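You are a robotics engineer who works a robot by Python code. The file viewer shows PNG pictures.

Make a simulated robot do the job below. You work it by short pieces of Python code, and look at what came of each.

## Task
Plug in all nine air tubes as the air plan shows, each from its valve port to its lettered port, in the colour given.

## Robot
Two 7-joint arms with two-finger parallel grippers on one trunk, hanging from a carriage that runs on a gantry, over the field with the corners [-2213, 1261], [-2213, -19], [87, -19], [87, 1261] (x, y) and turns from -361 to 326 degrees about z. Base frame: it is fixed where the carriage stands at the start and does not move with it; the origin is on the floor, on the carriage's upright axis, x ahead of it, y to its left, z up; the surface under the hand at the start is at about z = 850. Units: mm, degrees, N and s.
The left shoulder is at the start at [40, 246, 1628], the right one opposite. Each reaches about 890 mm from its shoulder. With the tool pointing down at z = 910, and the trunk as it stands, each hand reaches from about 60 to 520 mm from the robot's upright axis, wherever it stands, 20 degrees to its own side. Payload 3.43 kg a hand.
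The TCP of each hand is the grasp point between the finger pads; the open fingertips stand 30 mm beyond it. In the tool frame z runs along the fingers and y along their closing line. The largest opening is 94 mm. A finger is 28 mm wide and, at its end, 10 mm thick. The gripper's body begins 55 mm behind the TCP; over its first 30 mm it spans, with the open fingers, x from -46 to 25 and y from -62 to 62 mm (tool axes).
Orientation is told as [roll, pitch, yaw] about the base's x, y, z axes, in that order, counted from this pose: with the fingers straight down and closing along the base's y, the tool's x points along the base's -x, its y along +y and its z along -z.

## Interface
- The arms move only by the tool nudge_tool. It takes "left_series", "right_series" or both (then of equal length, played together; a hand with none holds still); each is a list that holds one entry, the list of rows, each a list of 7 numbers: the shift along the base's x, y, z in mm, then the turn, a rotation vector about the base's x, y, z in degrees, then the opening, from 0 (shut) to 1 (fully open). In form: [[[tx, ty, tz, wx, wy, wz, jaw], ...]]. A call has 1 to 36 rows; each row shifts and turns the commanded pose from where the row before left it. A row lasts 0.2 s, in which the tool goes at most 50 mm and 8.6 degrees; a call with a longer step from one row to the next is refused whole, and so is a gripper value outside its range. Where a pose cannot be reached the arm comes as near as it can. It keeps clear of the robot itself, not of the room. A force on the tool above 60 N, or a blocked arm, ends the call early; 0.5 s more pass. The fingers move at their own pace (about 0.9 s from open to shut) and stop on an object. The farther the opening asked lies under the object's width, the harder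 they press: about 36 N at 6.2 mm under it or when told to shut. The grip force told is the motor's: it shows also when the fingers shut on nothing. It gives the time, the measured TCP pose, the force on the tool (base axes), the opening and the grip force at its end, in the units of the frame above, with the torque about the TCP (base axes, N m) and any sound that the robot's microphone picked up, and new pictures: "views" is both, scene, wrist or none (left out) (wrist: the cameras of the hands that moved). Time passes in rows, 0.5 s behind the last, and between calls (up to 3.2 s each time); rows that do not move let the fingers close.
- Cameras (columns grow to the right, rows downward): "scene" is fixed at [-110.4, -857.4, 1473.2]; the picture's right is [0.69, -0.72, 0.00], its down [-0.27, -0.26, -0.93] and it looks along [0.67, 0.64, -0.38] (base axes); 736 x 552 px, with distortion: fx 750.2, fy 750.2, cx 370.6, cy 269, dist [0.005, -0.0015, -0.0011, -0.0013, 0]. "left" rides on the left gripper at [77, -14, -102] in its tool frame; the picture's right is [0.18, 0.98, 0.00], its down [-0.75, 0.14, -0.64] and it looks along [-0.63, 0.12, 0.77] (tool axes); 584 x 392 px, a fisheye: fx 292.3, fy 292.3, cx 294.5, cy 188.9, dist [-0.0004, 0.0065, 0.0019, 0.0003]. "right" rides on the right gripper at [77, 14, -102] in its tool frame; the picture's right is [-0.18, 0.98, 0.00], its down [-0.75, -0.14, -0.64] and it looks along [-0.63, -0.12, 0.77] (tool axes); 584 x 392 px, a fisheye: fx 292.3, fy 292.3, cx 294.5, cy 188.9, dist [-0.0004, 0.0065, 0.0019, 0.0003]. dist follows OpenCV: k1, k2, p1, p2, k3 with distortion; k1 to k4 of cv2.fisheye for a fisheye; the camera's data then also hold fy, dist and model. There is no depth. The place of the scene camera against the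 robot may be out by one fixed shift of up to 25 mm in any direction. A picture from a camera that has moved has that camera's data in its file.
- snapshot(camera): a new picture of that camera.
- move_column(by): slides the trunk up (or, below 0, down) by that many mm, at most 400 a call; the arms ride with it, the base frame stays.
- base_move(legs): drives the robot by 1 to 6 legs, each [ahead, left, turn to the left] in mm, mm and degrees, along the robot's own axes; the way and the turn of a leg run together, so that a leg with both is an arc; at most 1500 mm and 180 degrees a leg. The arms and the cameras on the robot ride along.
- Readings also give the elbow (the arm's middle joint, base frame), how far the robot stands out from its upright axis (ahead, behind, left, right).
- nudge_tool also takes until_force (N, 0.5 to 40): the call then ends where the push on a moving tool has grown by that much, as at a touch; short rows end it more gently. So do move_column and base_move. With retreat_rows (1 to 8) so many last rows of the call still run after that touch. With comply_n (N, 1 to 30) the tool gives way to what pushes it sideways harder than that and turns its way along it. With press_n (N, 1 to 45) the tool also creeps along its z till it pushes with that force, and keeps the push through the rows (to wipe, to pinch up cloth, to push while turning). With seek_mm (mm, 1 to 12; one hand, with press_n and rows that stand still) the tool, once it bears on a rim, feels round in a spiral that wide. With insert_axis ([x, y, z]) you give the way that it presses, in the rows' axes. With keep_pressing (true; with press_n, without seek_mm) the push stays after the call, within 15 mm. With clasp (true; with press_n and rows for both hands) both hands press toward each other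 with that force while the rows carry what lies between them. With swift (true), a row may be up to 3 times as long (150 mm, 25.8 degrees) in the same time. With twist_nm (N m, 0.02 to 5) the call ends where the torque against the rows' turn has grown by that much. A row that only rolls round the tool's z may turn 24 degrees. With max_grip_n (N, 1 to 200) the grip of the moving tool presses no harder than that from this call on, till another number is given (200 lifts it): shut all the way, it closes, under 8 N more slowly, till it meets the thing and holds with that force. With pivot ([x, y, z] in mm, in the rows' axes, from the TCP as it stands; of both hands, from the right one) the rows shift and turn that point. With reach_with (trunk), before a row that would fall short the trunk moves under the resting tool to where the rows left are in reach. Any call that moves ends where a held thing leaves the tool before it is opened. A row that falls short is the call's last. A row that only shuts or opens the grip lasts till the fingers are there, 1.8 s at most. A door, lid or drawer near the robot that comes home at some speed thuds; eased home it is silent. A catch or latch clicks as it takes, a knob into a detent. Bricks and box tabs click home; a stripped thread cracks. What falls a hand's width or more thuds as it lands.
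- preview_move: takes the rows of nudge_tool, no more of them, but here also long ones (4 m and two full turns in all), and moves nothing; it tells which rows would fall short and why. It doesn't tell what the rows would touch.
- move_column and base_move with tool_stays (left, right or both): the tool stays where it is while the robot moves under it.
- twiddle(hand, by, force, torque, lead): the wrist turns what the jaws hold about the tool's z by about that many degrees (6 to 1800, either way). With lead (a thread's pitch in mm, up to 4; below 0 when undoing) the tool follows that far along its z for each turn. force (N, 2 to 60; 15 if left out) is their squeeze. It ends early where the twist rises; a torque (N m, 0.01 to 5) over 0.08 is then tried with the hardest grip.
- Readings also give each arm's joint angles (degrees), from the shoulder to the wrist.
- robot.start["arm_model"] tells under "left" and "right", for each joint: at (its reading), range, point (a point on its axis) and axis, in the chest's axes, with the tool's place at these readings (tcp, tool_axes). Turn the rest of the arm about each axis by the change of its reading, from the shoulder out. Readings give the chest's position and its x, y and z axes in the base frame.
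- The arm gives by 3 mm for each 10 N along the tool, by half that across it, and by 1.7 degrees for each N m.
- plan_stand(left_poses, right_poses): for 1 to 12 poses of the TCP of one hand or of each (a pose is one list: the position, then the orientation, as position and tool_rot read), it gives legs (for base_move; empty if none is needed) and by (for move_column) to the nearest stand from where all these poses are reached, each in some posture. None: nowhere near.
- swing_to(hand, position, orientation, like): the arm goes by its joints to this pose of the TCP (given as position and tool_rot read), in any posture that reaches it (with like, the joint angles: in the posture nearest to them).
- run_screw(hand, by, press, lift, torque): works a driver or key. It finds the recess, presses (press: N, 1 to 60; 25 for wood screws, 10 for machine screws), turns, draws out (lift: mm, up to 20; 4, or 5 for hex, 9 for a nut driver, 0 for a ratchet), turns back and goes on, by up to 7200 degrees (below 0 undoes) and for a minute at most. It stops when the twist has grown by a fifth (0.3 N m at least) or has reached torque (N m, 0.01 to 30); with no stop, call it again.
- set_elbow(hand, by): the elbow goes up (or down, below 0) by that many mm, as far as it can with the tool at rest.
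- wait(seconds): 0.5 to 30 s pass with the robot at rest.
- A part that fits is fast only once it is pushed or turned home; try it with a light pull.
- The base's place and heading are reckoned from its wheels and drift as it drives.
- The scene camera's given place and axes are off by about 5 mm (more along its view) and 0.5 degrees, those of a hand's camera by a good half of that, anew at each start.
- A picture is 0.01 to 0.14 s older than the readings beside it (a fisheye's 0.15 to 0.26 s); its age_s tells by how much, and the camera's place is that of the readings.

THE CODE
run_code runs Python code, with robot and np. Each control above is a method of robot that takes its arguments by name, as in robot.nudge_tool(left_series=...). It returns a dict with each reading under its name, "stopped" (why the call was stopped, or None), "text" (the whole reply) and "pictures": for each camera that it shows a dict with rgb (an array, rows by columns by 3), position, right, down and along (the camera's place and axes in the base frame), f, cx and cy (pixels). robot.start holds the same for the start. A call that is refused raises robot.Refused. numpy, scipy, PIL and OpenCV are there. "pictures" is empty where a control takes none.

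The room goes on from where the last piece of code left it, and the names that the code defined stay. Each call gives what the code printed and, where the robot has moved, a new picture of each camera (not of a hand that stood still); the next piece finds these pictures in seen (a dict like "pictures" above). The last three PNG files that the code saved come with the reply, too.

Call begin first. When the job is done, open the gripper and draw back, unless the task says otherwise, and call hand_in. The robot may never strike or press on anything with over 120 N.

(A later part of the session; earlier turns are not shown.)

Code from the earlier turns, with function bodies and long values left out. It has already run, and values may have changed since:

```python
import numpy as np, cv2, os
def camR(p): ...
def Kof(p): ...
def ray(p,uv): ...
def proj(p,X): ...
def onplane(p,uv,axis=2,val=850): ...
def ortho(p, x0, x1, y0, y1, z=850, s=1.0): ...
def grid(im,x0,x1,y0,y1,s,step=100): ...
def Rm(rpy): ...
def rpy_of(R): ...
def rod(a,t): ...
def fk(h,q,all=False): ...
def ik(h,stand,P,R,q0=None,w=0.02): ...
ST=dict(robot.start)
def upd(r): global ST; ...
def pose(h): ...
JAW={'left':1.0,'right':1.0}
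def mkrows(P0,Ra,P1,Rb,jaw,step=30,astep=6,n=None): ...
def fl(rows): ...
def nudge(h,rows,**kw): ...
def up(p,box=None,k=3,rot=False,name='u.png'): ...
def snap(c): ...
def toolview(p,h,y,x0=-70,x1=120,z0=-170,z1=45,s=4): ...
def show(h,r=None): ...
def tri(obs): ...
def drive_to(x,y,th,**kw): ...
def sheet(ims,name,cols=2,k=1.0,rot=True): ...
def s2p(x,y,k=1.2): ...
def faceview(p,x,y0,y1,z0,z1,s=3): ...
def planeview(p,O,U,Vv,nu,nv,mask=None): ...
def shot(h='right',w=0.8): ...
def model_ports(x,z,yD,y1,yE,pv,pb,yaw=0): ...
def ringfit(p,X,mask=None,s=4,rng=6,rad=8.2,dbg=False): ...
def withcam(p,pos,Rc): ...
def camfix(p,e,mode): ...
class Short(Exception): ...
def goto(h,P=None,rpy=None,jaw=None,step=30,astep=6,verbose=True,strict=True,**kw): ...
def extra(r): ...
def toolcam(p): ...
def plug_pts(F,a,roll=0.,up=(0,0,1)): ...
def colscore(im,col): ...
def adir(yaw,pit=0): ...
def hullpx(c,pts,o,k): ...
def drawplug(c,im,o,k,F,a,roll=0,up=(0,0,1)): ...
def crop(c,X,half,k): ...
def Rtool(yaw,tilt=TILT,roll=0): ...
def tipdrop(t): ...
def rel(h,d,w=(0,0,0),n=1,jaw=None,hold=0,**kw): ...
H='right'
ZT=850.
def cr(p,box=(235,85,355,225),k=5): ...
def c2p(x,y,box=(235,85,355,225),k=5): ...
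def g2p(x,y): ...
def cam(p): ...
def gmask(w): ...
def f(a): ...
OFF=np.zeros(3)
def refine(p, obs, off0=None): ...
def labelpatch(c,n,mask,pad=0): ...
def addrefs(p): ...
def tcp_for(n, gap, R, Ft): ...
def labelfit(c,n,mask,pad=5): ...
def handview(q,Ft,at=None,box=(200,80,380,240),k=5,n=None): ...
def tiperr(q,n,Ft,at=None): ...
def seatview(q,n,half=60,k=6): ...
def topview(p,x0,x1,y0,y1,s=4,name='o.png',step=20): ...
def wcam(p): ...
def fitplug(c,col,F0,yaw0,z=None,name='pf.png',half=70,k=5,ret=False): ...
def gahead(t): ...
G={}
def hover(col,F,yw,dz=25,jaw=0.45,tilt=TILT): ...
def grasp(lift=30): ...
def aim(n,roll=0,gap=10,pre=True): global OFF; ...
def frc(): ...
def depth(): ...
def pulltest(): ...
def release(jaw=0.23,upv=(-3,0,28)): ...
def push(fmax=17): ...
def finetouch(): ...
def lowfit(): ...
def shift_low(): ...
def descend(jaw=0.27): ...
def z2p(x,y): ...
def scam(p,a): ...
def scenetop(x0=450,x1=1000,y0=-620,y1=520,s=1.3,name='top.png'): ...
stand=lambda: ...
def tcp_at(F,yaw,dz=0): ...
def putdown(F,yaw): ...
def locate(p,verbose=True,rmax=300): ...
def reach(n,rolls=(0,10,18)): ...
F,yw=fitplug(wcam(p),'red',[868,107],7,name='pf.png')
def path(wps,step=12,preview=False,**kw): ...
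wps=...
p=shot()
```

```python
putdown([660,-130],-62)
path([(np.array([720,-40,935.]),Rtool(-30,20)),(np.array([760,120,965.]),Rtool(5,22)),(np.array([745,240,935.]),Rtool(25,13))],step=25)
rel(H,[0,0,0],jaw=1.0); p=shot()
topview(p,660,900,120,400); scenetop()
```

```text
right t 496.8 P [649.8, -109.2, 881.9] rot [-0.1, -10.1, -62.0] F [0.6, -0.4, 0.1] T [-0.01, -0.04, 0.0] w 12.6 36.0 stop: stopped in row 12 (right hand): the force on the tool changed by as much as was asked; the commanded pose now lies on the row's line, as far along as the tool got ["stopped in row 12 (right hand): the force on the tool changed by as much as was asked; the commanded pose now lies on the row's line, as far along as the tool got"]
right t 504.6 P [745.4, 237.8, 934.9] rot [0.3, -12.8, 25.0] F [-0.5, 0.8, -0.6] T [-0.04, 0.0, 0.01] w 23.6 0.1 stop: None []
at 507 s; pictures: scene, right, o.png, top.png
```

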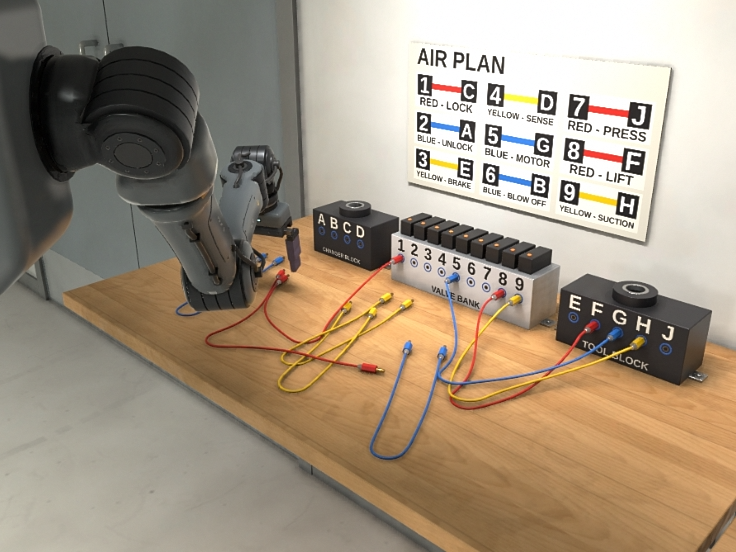

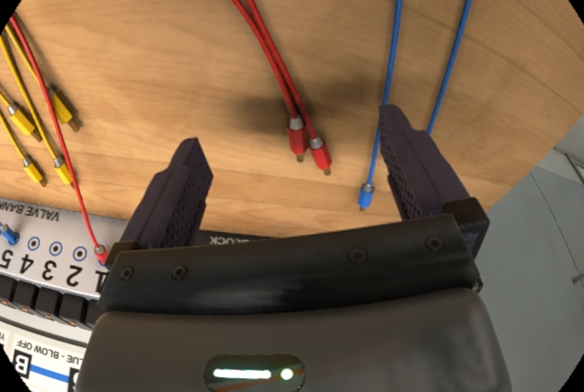

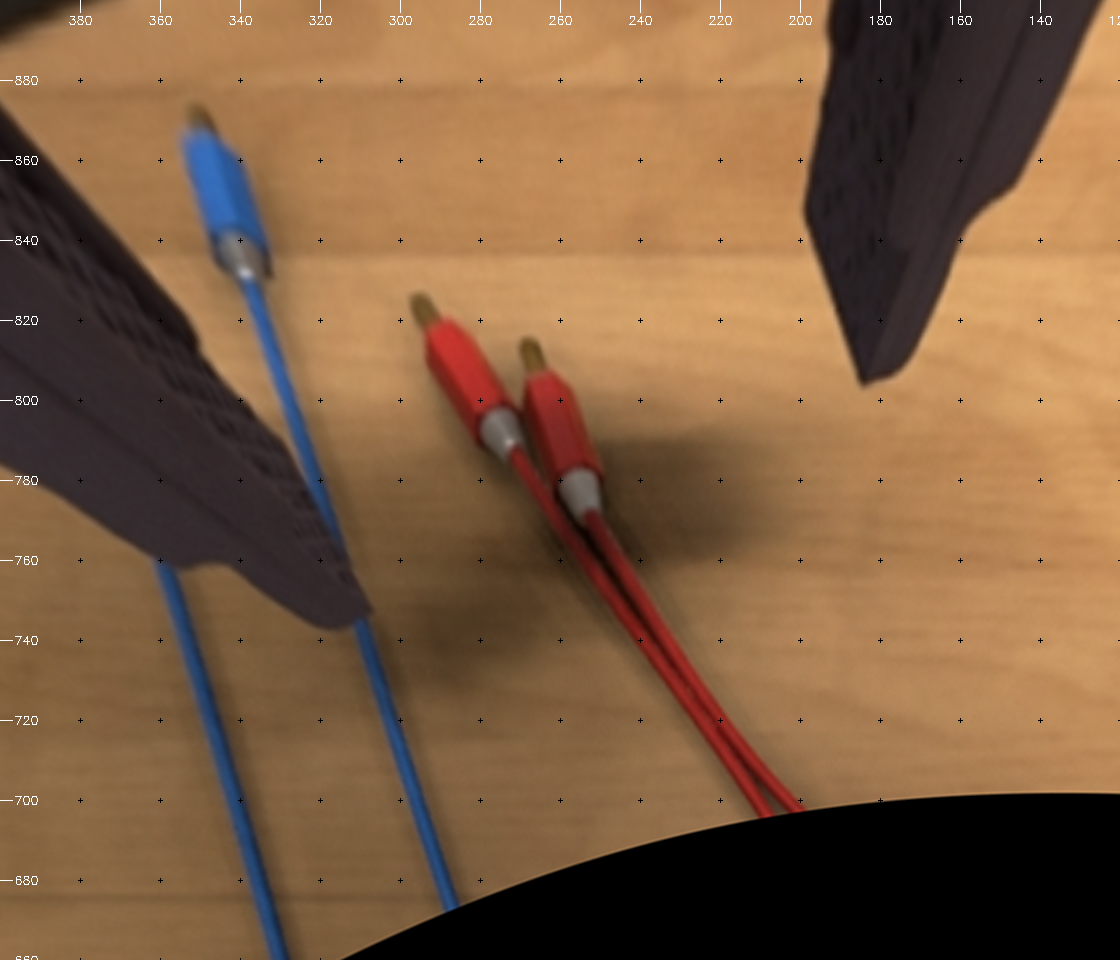

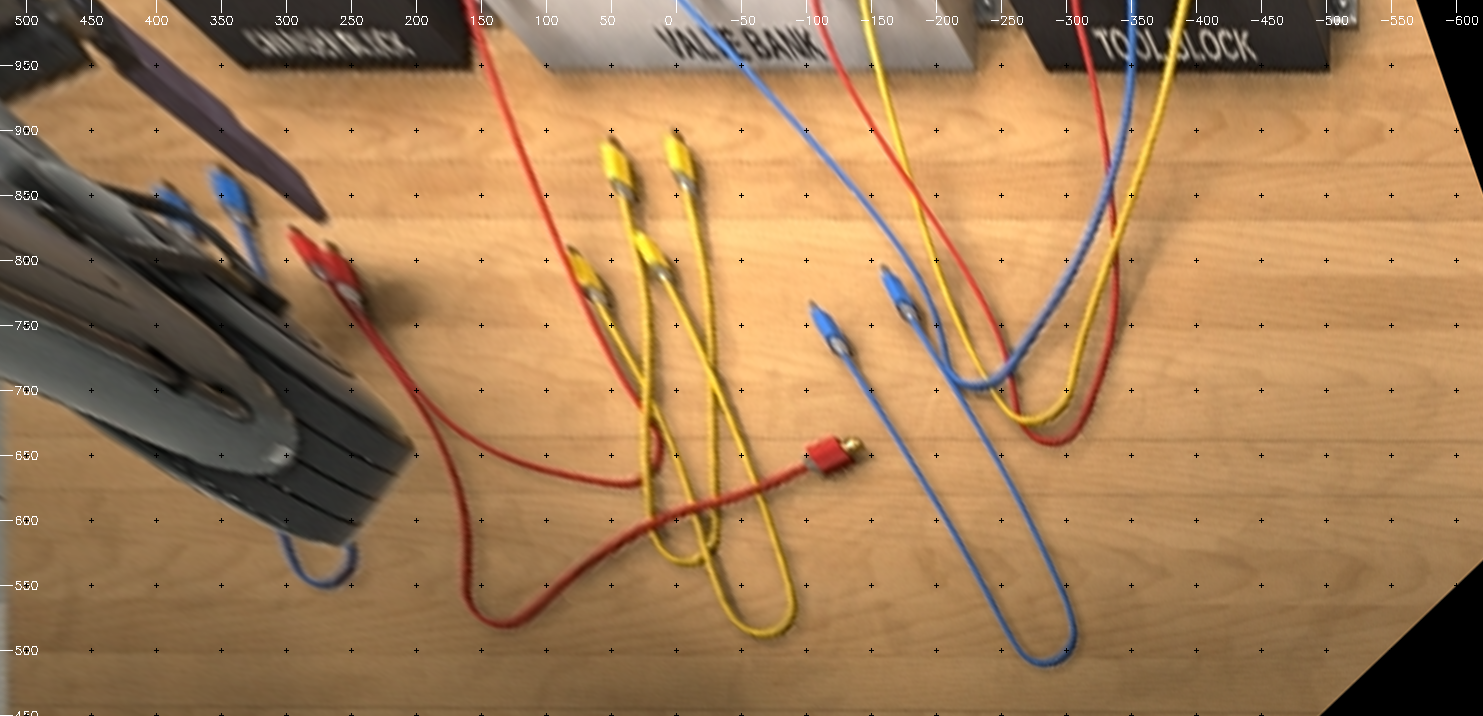

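```python
F,yw=fitplug(wcam(p),'red',[814.5,287],33,name='pf.png'); print(F,yw)
```

```text
[813.38396211 288.55240841 856.        ] 33.18324923582901
at 507 s; pictures: pf.png
```

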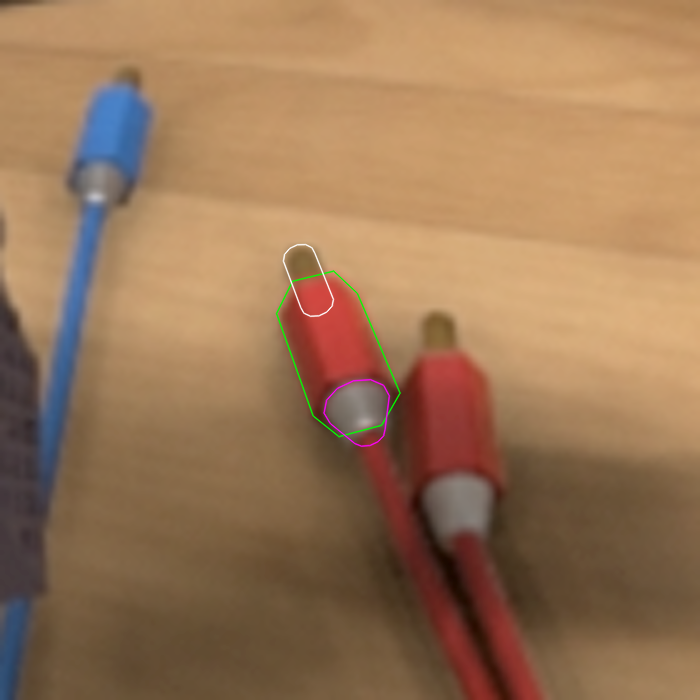

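```python
GA=-2.5
P=F-GA*adir(yw); P[2]=ZT+tipdrop(10)+16
goto(H,P+[0,0,15],Rtool(yw),jaw=0.24,step=15); goto(H,P,Rtool(yw),step=8); p=shot()
F1,y1_,im1=fitplug(wcam(p),'red',F,yw,name=None,ret=True)
F2,y2_,im2=fitplug(wcam(p),'red',[801.5,263.5],20,name=None,ret=True)
Rz_=rod([0,0,1],-np.radians(yw))
print('own F',Rz_@(F1-p['P']),y1_,'neighbour tip',Rz_@(F2+14*adir(y2_)-p['P']),y2_)
sheet([im1,im2],'c.png',2)
```

```text
right t 508.5 P [815.3, 291.3, 912.2] rot [-0.1, -10.1, 33.2] F [0.3, 0.0, 0.3] T [-0.02, 0.0, 0.0] w 22.5 0.1 stop: None []
right t 509.3 P [815.7, 288.7, 899.6] rot [-0.1, -10.2, 33.0] F [-0.2, 0.1, 0.1] T [-0.01, -0.02, 0.02] w 22.5 0.1 stop: None []
own F [ -1.05523328   0.89985364 -42.5       ] 32.760447522800185 neighbour tip [-11.20696386 -16.33030719 -42.5       ] 19.703726124874905
at 510 s; pictures: scene, right, c.png
```

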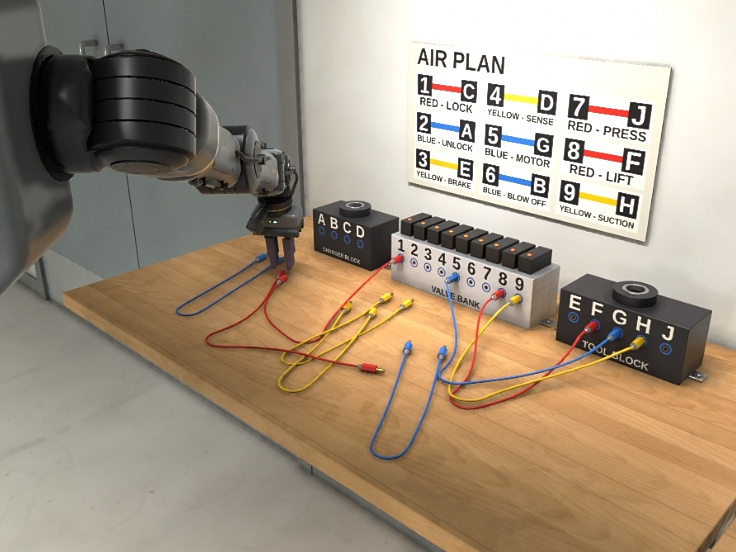

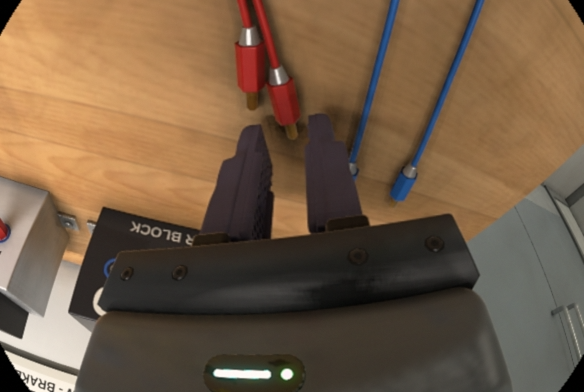

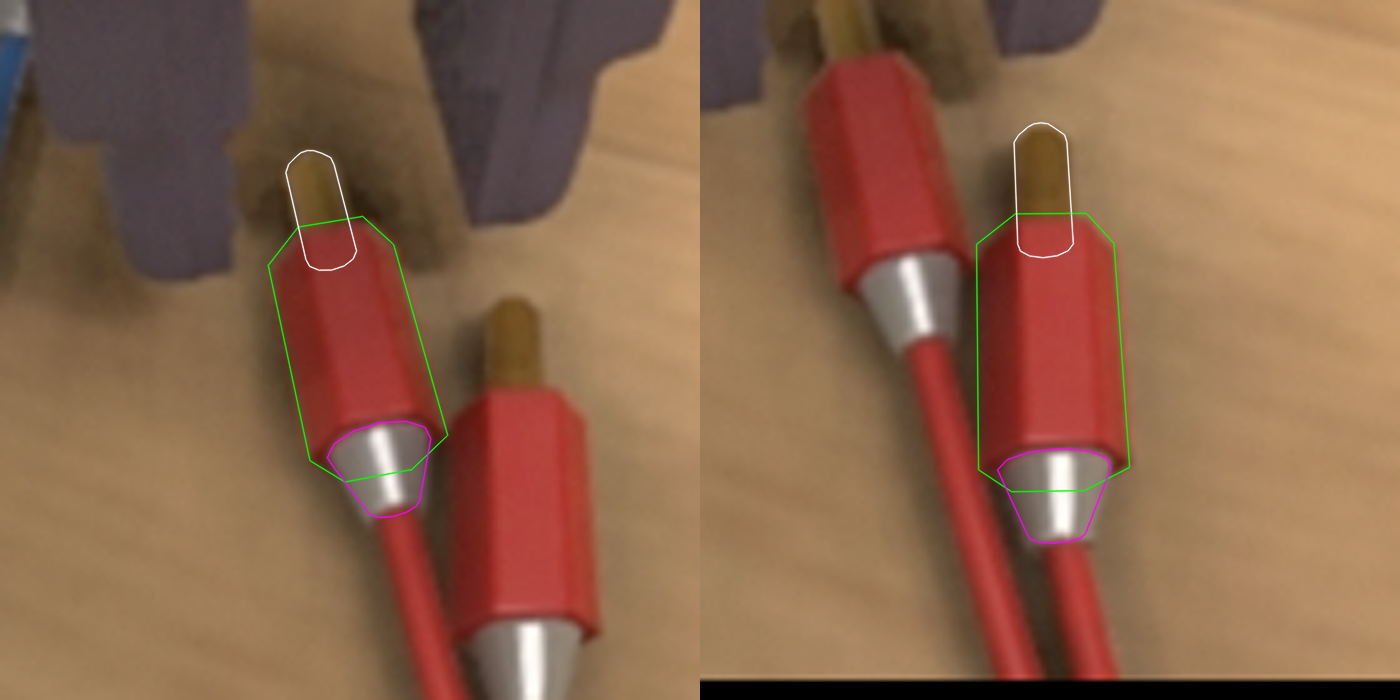

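```python
rel(H,rod([0,0,1],np.radians(yw))@[0.7,0.7,0])
r=rel(H,[0,0,-9],n=4,until_force=3)
if not r['stopped']: r=rel(H,[0,0,-10],n=9,until_force=3)
show(H)
assert r['stopped'] and ST['right_position'][2]<884.3
rel(H,[0,0,0.3]); rel(H,[0,0,0],jaw=0.0); show(H)
G.update(d=np.array([-1.8,0,-26]),tilt=10.)
rel(H,[0,0,30],n=5); show(H); p=shot()
```

```text
right t 513.5 P [812.7, 285.1, 887.2] rot [-0.2, -10.1, 33.0] F [-0.5, 0.6, -0.6] T [0.03, 0.05, 0.0] w 22.5 0.0 stop: None ['right hand out of reach, approached as far as the arm can: row 8 (row 8: the arm is stretched; short by 3.0 mm and 0.0 degrees)']
Traceback (most recent call last):
  File "code69", line 6, in <module>
    assert r['stopped'] and ST['right_position'][2]<884.3
           ^^^^^^^^^^^^^^^^^^^^^^^^^^^^^^^^^^^^^^^^^^^^^^
AssertionError
at 514 s; pictures: scene, right
```

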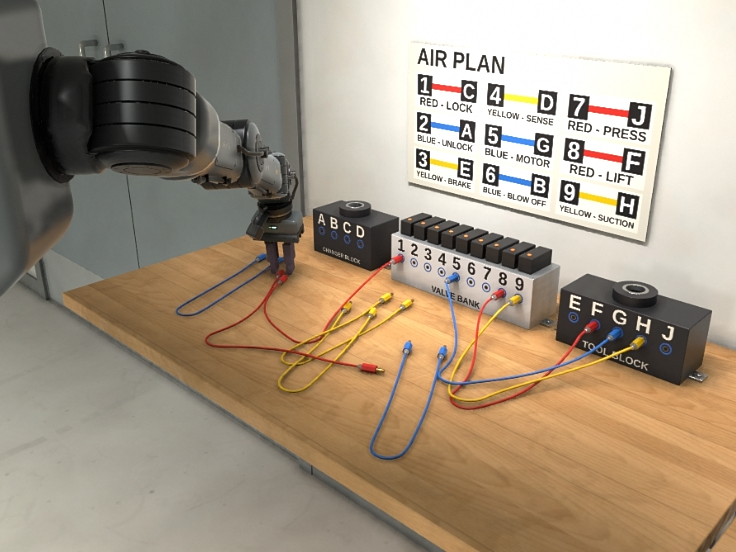

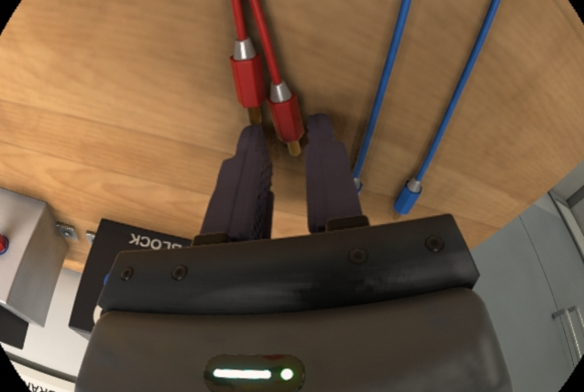

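```python
rel(H,[0,0,14],n=2)
t=18.; GA=-14*np.cos(np.radians(t))+30*np.sin(np.radians(t))-6*np.tan(np.radians(t))+7.3
P=F1-GA*adir(yw); P[2]=ZT+tipdrop(t)+16
goto(H,P,Rtool(yw,t),step=5,astep=3); p=shot(); print(ST['right_joint angles'])
F1,y1_,im1=fitplug(wcam(p),'red',F1,yw,name=None,ret=True)
F2,y2_,im2=fitplug(wcam(p),'red',F2,y2_,name=None,ret=True)
d1=Rz_@(F1-p['P']); print(GA,'own F',d1,y1_,'neighbour tip',Rz_@(F2+14*adir(y2_)-p['P']),y2_)
```

```text
right t 515.3 P [811.9, 286.6, 899.2] rot [0.4, -18.0, 33.1] F [-0.2, -0.2, 0.7] T [0.0, 0.0, 0.01] w 22.5 0.1 stop: None []
[48.0, 5.2, -1.3, 40.5, -5.4, -70.6, 15.1]
1.3062004257188349 own F [  2.85055309  -0.45997562 -43.5       ] 33.22297849394111 neighbour tip [ -8.19684416 -15.46633357 -43.5       ] 26.33414563592349
at 516 s; pictures: scene, right
```

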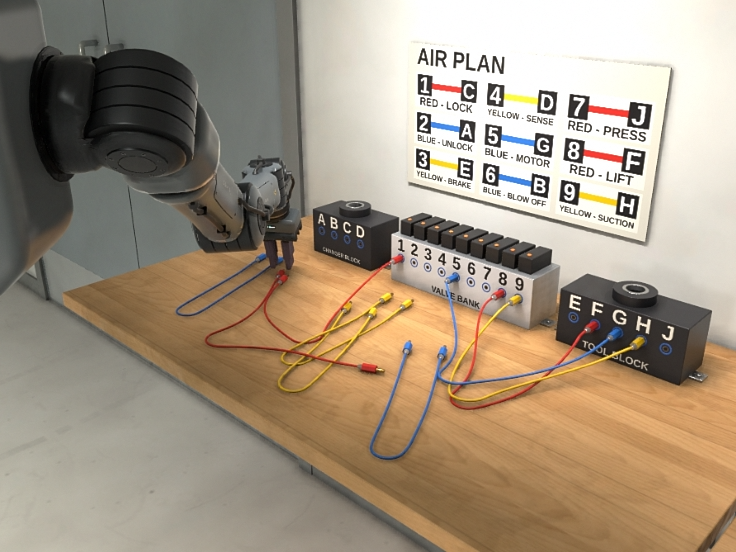

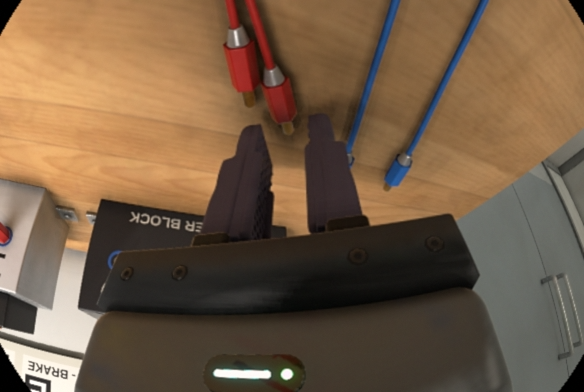

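```python
rel(H,rod([0,0,1],np.radians(yw))@[0.5,-0.3,0])
r=rel(H,[0,0,-9],n=4,until_force=3)
if not r['stopped']: r=rel(H,[0,0,-11],n=9,until_force=3)
show(H)
assert r['stopped'] and ST['right_position'][2]<850+tipdrop(t)+2.3
rel(H,[0,0,0.3]); rel(H,[0,0,0],jaw=0.0); show(H)
G.update(d=np.array([2.3,0,-26]),tilt=t)
assert 10<ST['right_grip_width']<14.5
rel(H,[0,0,30],n=5); show(H); p=shot()
```

```text
right t 520.2 P [811.2, 288.9, 882.8] rot [0.4, -18.0, 32.9] F [0.7, 0.2, 0.2] T [-0.02, 0.05, -0.02] w 22.5 0.1 stop: stopped in row 9 (right hand): the force on the tool changed by as much as was asked; the commanded pose now lies on the row's line, as far along as the tool got ["stopped in row 9 (right hand): the force on the tool changed by as much as was asked; the commanded pose now lies on the row's line, as far along as the tool got"]
right t 521.2 P [811.2, 288.8, 882.8] rot [0.4, -18.0, 32.9] F [0.5, 0.3, 0.2] T [-0.01, 0.02, -0.01] w 12.4 35.8 stop: None []
right t 522.5 P [811.9, 287.6, 914.2] rot [0.4, -18.0, 32.9] F [-0.4, -0.3, 0.7] T [0.0, 0.02, 0.03] w 12.4 35.7 stop: None []
at 523 s; pictures: scene, right
```

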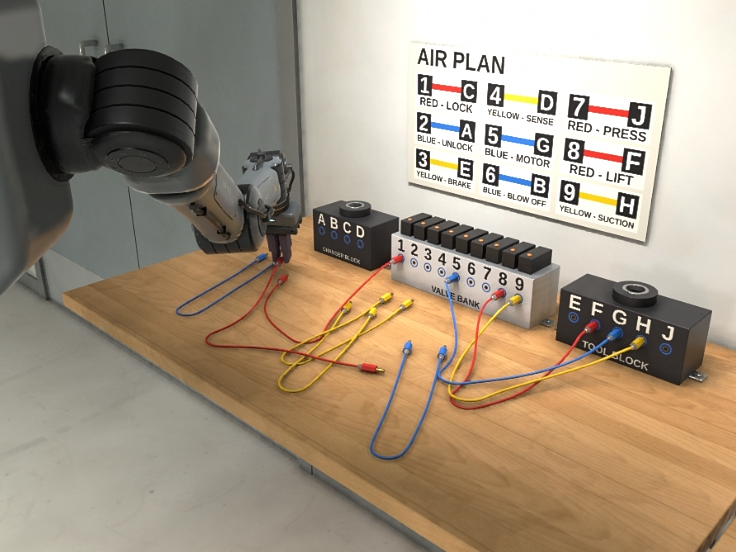

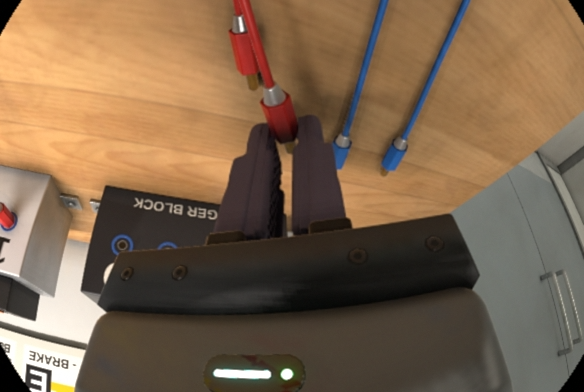

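```python
path([(tcp_at([812,285],33,55),Rtool(33,t)),(tcp_at([840,220],18,55),Rtool(18,t)),(tcp_at([850,160],5,35),Rtool(5,t))],step=10)
putdown([850,160],5)
goto(H,[815,158,930],Rtool(5,13),jaw=0.6); p=shot()
F,yw=fitplug(wcam(p),'red',[850,160],5,name='pf.png'); print(F,yw)
hover('red',F,yw); descend()
```

```text
right t 527.4 P [847.7, 160.4, 916.5] rot [-0.3, -18.0, 5.1] F [0.1, 0.7, -0.3] T [0.01, -0.01, 0.02] w 12.4 35.6 stop: None []
right t 531.2 P [849.2, 158.8, 883.6] rot [0.4, -18.1, 5.0] F [-0.8, -0.2, 1.5] T [0.04, 0.01, 0.0] w 12.4 36.0 stop: stopped in row 12 (right hand): the force on the tool changed by as much as was asked; the commanded pose now lies on the row's line, as far along as the tool got ["stopped in row 12 (right hand): the force on the tool changed by as much as was asked; the commanded pose now lies on the row's line, as far along as the tool got"]
right t 535.5 P [816.0, 159.1, 931.9] rot [-0.4, -12.9, 5.3] F [0.1, -0.2, -0.6] T [0.0, -0.01, 0.0] w 56.4 0.0 stop: None []
[851.12787656 160.34026732 856.        ] 7.391430893251245
right t 537.5 P [828.2, 157.1, 903.8] rot [0.2, -10.2, 7.2] F [-0.6, 0.0, -0.4] T [-0.01, -0.03, 0.0] w 42.7 0.1 stop: None []
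hover fit [849.  159.2 856. ] 6.8 [37.5, 10.3, 6.4, 58.7, 4.1, -88.0, 22.7]
mid fit [850.  159.9 856. ] 7.4 corr [0.5 0.7 0. ]
table at 849.5 by picture 850.0 [-0.3, 0.4, 0.6]
low fit rel [ 21.7  -0.2 -26. ] -0.3
at 545 s; pictures: scene, right, pf.png, c.png
```

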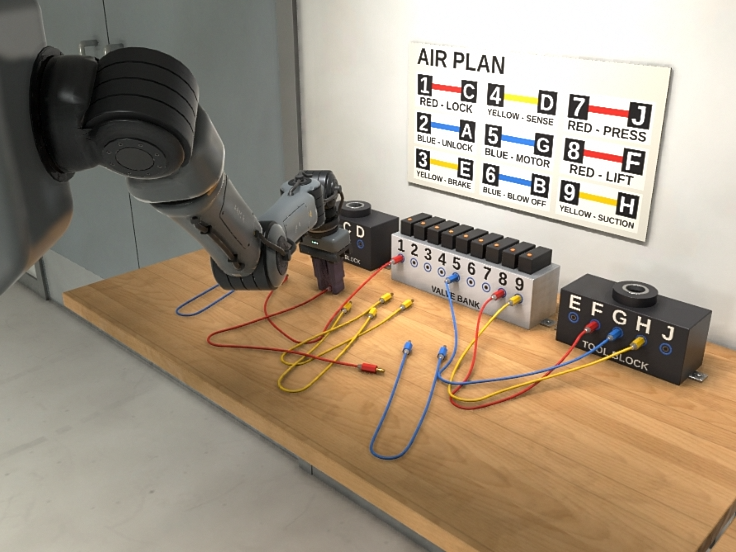

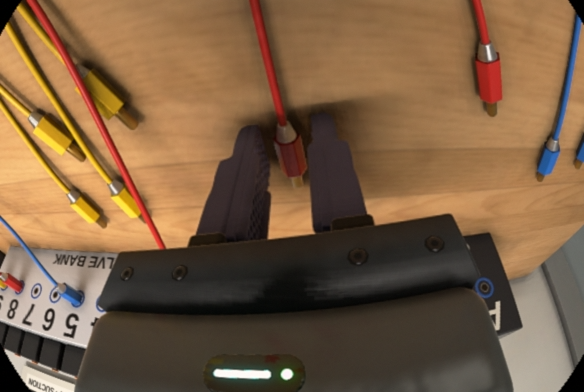

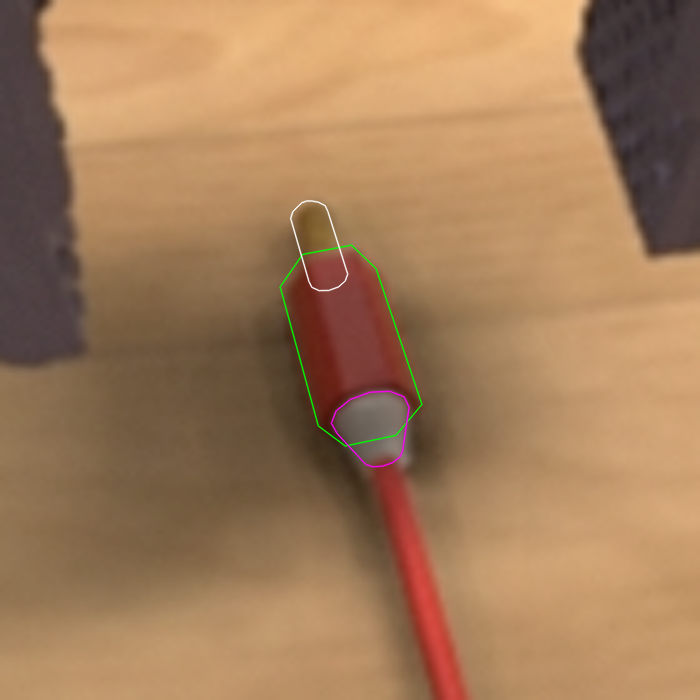

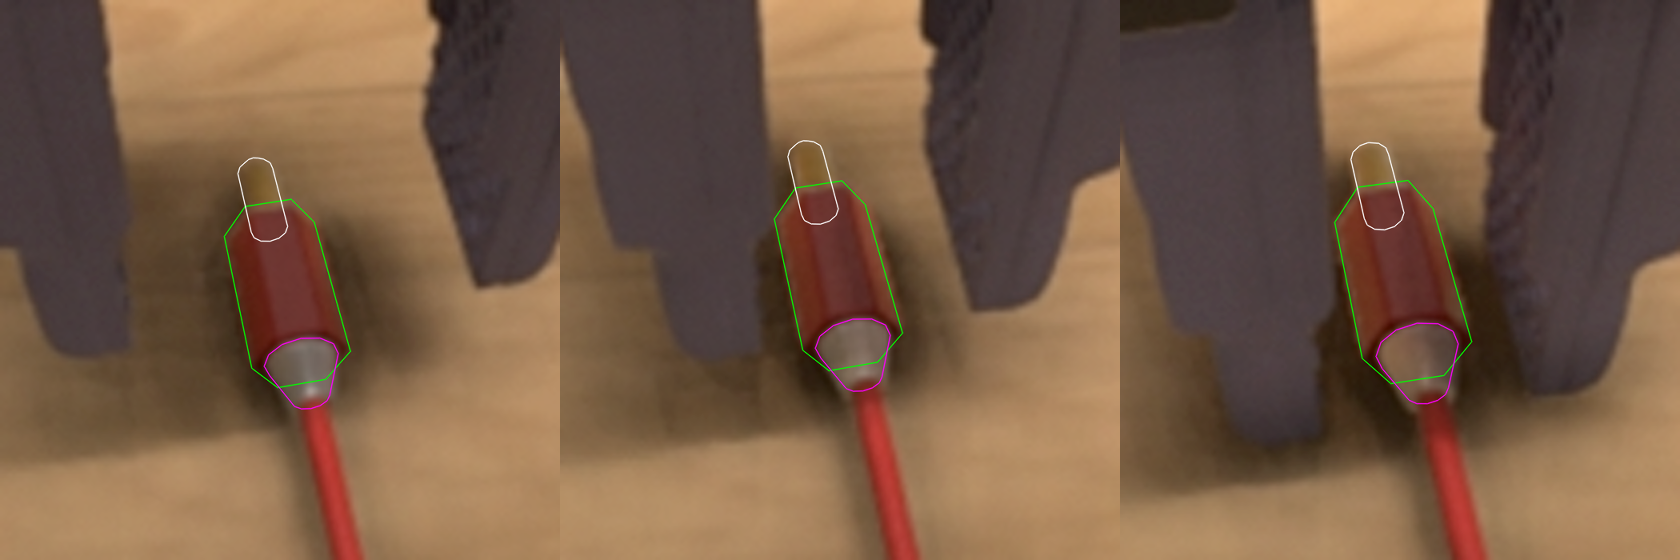

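```python
grasp(40)
path([(tcp_at([830,150],5,130),Rtool(5,27)),(tcp_at([820,0],-12,135),Rtool(-12,30)),(tcp_at([850,-120],-10,110),Rtool(-10,22))],step=12)
p=shot(); scenetop()
```

```text
grip 12.7 36.0
right t 547.2 P [827.6, 157.0, 921.2] rot [-0.1, -9.7, 7.4] F [0.4, 0.7, -0.5] T [0.04, 0.0, -0.04] w 12.7 35.7 stop: None []
right t 554.6 P [829.9, -115.8, 992.4] rot [0.0, -22.4, -10.6] F [-0.1, -0.2, -0.2] T [0.02, -0.04, 0.04] w 12.7 36.2 stop: None []
at 555 s; pictures: scene, right, h.png, top.png
```

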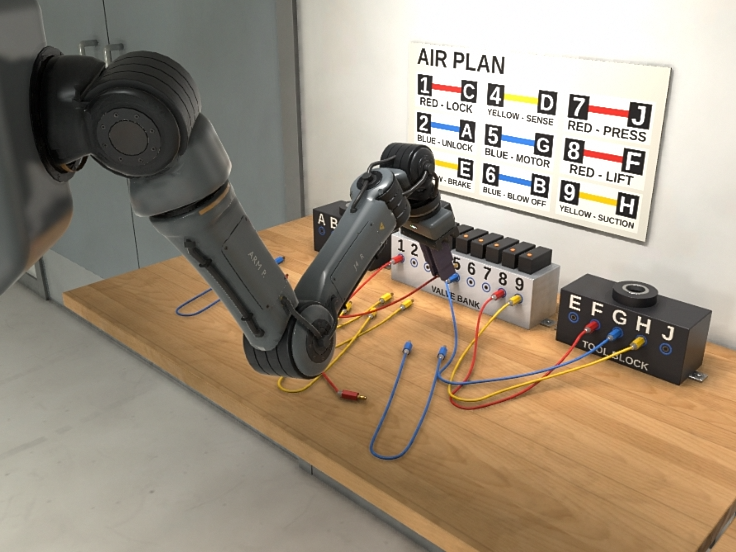

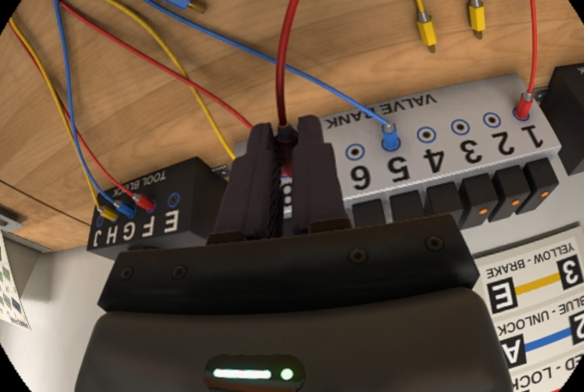

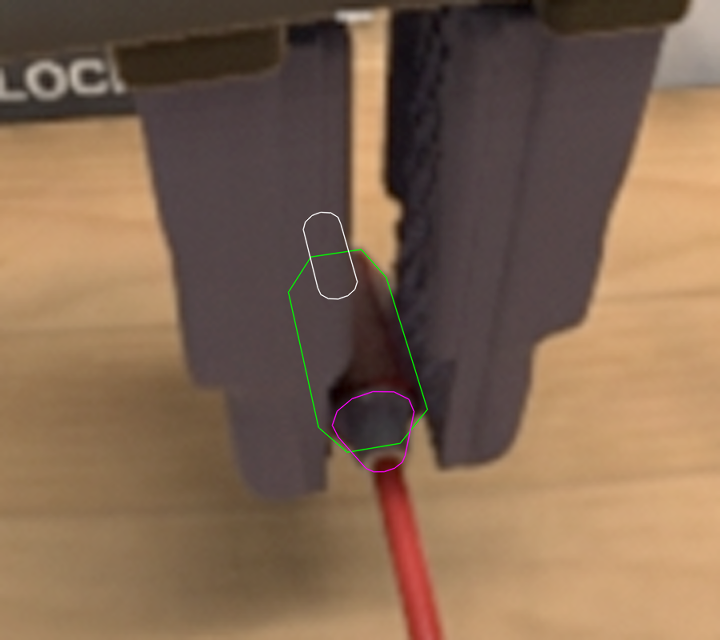

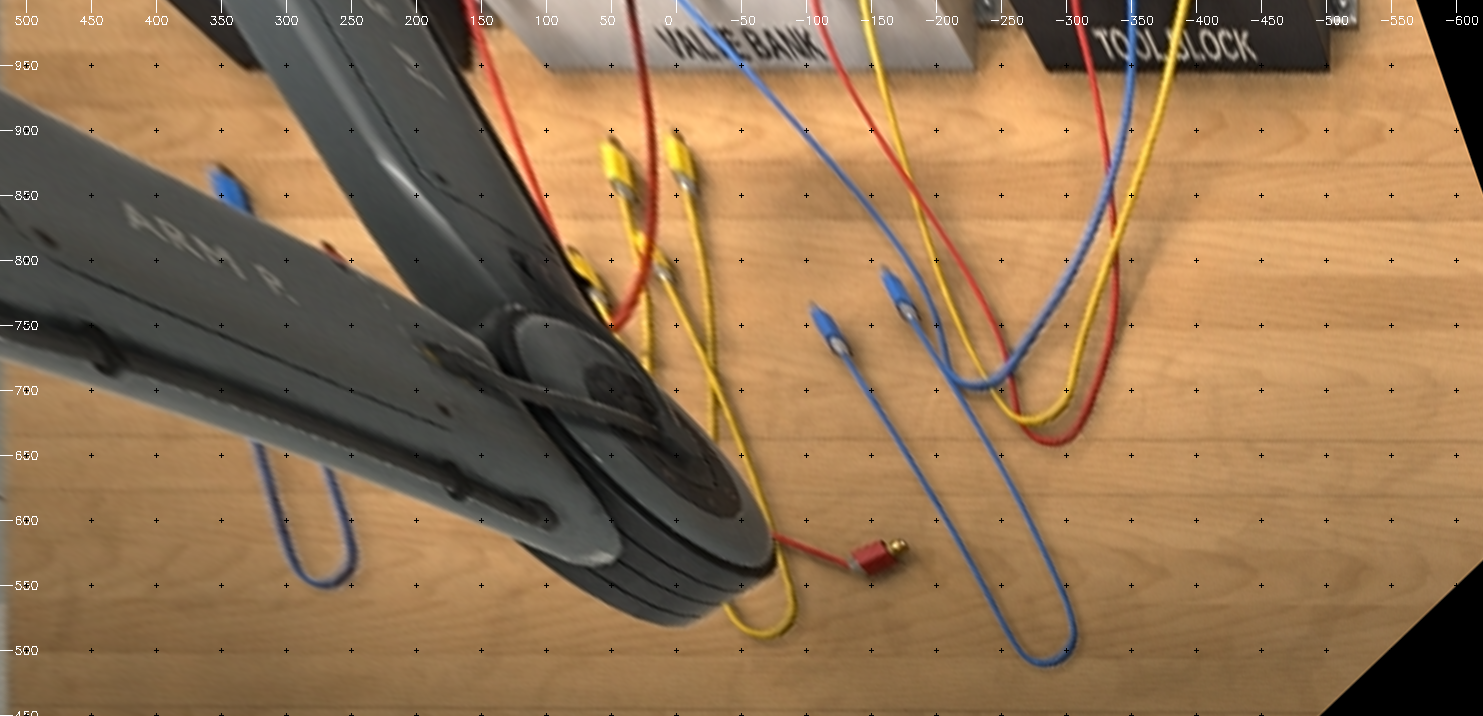

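```python
goto(H,[880,-128,965],Rtool(0,12),step=10)
aim('7'); push(); pulltest(); release(); scenetop()
```

```text
right t 557.0 P [878.2, -128.6, 964.7] rot [0.0, -11.7, 0.3] F [-0.2, 0.2, -0.1] T [-0.01, 0.0, 0.01] w 12.7 35.5 stop: None []
locate [-0.15 -0.11 -0.29 -0.02 -0.02  0.02] f1:0.6 o2:0.1 L2:0.2 o3:0.1 L3:0.1 o4:0.2 L4:0.0 L5:0.0 o6:0.2 f9:0.2 oE:0.1 LE:0.1 LF:0.0
 tip [-9.8  -0.64 -0.54] dw [ 0.3 -0.3 -0.3] [-0.3, 1.0, 0.3]
 tip [-4.21 -0.12  0.5 ] dw [ 0.3 -0.3 -0.3] [-0.6, -0.2, -0.3]
 tip [-4.28 -0.1  -0.62] dw [ 0.3 -0.3 -0.3] [0.2, 0.6, 0.0]
 tip [-4.26 -0.16 -0.56] dw [ 0.3 -0.3 -0.3] [0.1, -1.4, 0.1]
1.0:[-0.5, -0.3, 0.0] | 2.5:[-0.9, -0.2, -1.2] | 4.0:[-2.3, 0.3, -2.2] | 5.5:[-3.8, 0.8, -1.1] | 7.0:[-2.7, 0.1, -0.3] | 8.5:[-4.3, 0.0, 1.2] | 10.0:[-7.2, 1.1, 1.6] | 11.5:[-8.3, 0.8, 2.8] | 13.0:[-11.2, -0.2, 4.4] | 14.5:[-8.0, 0.2, 2.6]['heard: snap'] | 16.0:[-8.9, -0.4, 3.3] | 17.5:[-12.1, 0.4, 5.3] | 19.0:[-15.6, 0.8, 4.8] | 20.5:[-19.5, 0.4, 6.8]
snap True depth [13.84  0.18 -0.62]
pull [ 6.2  1.5 -5.5] depth [13.76  0.19 -0.43]
rest [ 2.4  0.9 -2.4]
open force [0.1 0.2 0. ]
at 591 s; pictures: scene, right, h.png, s.png, top.png
```

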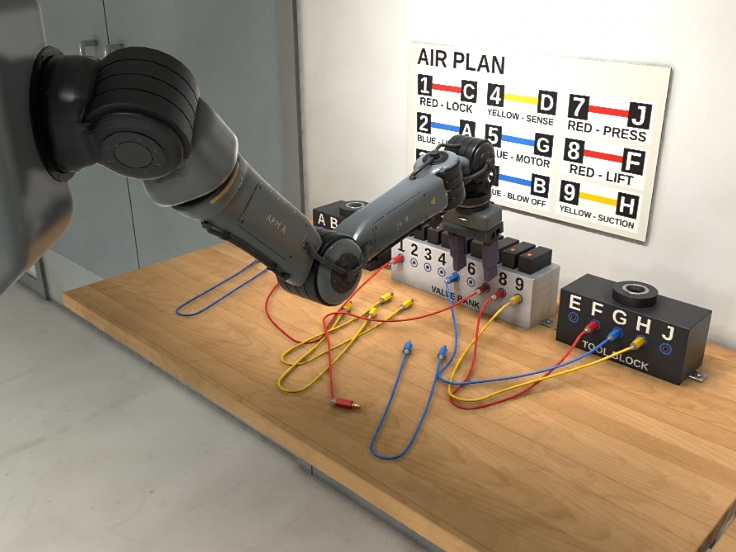

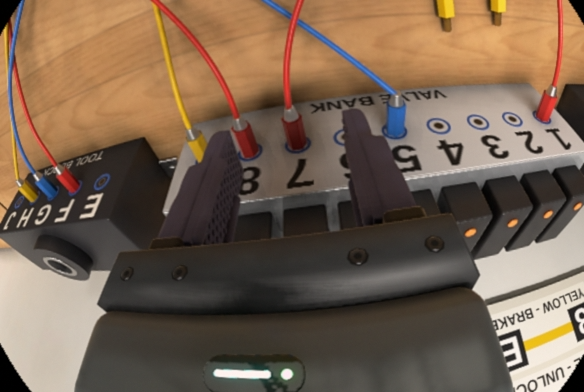

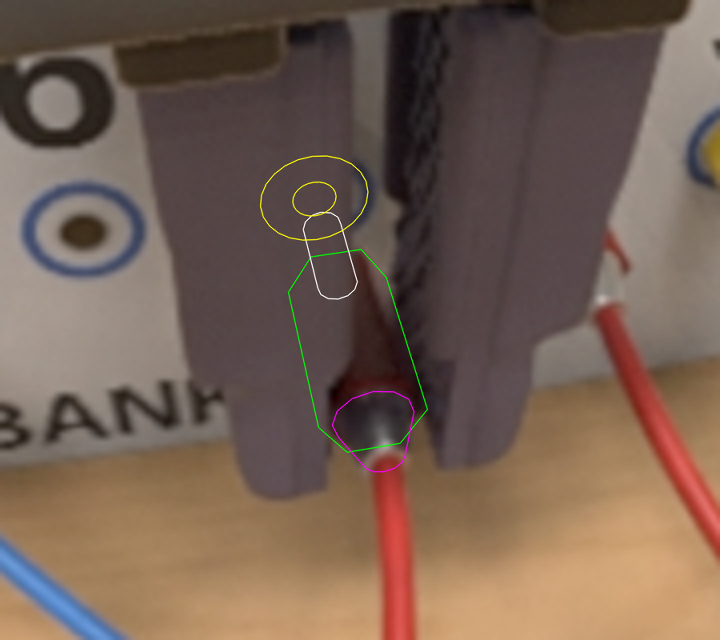

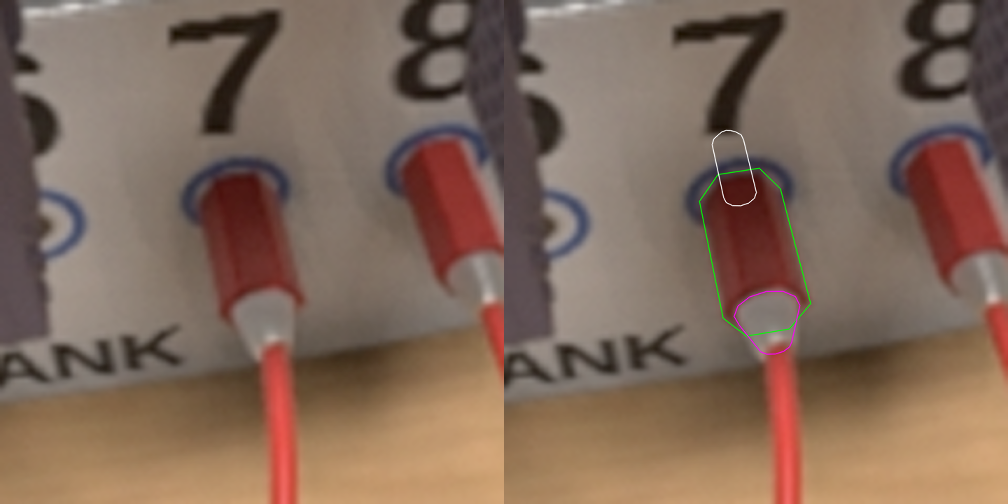

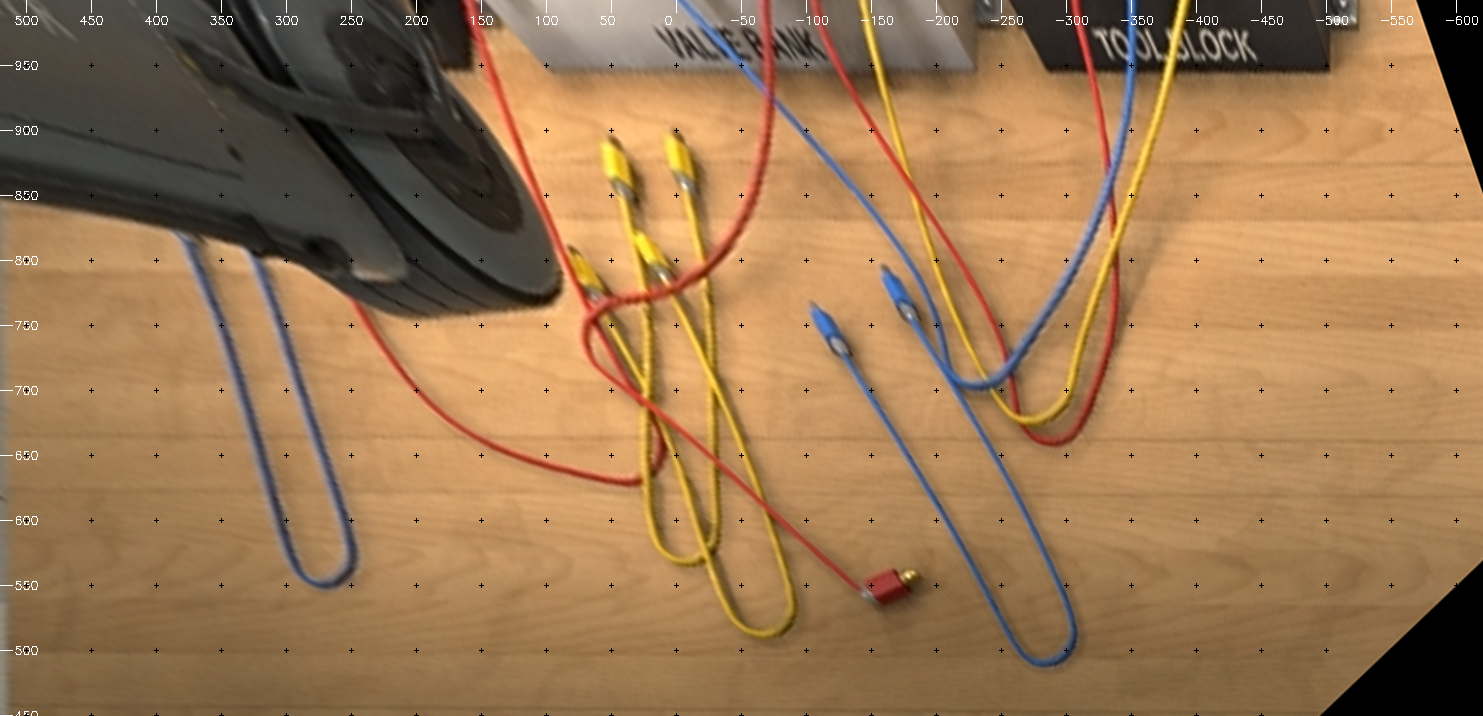

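```python
F0=np.array([553,-172,856.]); yw=-67
def Ph(F,yw,dz,t=10):
    P=np.r_[F[:2],0]-gahead(t)*adir(yw); P[2]=ZT+tipdrop(t)+dz; return P-OFF
wps=[(np.array([780,-130,975.]),Rtool(-15,22)),(np.array([660,-140,940.]),Rtool(-50,18)),(Ph(F0,yw,28),Rtool(yw))]
path(wps+[(Ph(F0,yw,0),Rtool(yw))],preview=True)
```

```text
every row is in reach
at 591 s; pictures: scene
```

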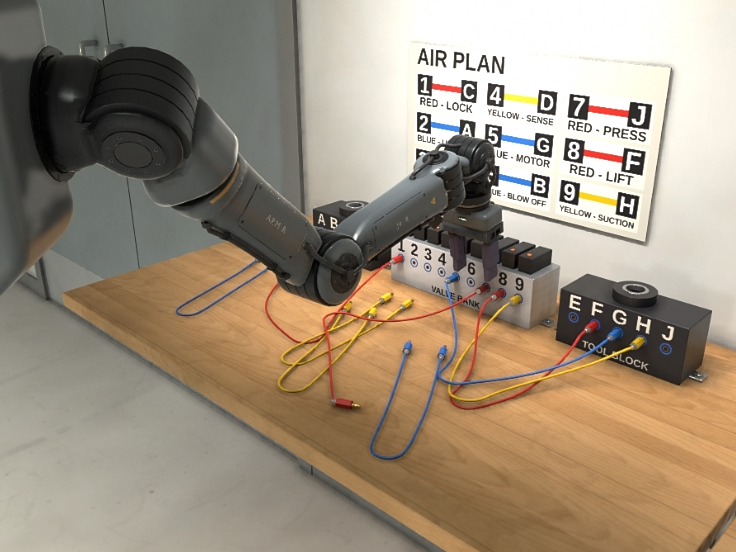

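```python
path(wps,step=20); p=shot(); print(ST['right_joint angles'],ST['right_elbow'],ST['chest position'])
F,yw=fitplug(wcam(p),'red',F0,-67,name='pf.png'); print(F,yw)
hover('red',F,yw); descend()
```

```text
right t 595.7 P [544.3, -151.7, 907.1] rot [-0.2, -10.2, -67.1] F [-0.1, -0.2, 0.5] T [0.0, -0.03, 0.0] w 56.6 0.1 stop: None []
[-31.2, 17.3, 12.9, 132.1, 35.4, -110.7, 74.9] [260.3, -335.1, 1033.1] [82.5, -15.0, 1322.3]
[ 560.26086756 -174.18537652  856.        ] -65.72521017388702
right t 597.2 P [550.6, -153.1, 906.5] rot [-0.1, -9.5, -66.1] F [1.3, -0.8, 0.2] T [0.01, 0.0, -0.02] w 42.4 0.0 stop: None []
hover fit [ 560.  -173.4  856. ] -65.2 [-30.3, 16.0, 14.4, 131.3, 35.8, -110.3, 71.4]
mid fit [ 561.1 -175.5  856. ] -65.6 corr [ 0.1 -0.4  0. ]
locate: too few []
table at 850.1 by picture None [-0.5, 0.1, 0.7]
low fit rel [ 21.9  -1.1 -26. ] -2.0
at 604 s; pictures: scene, right, pf.png, c.png
```

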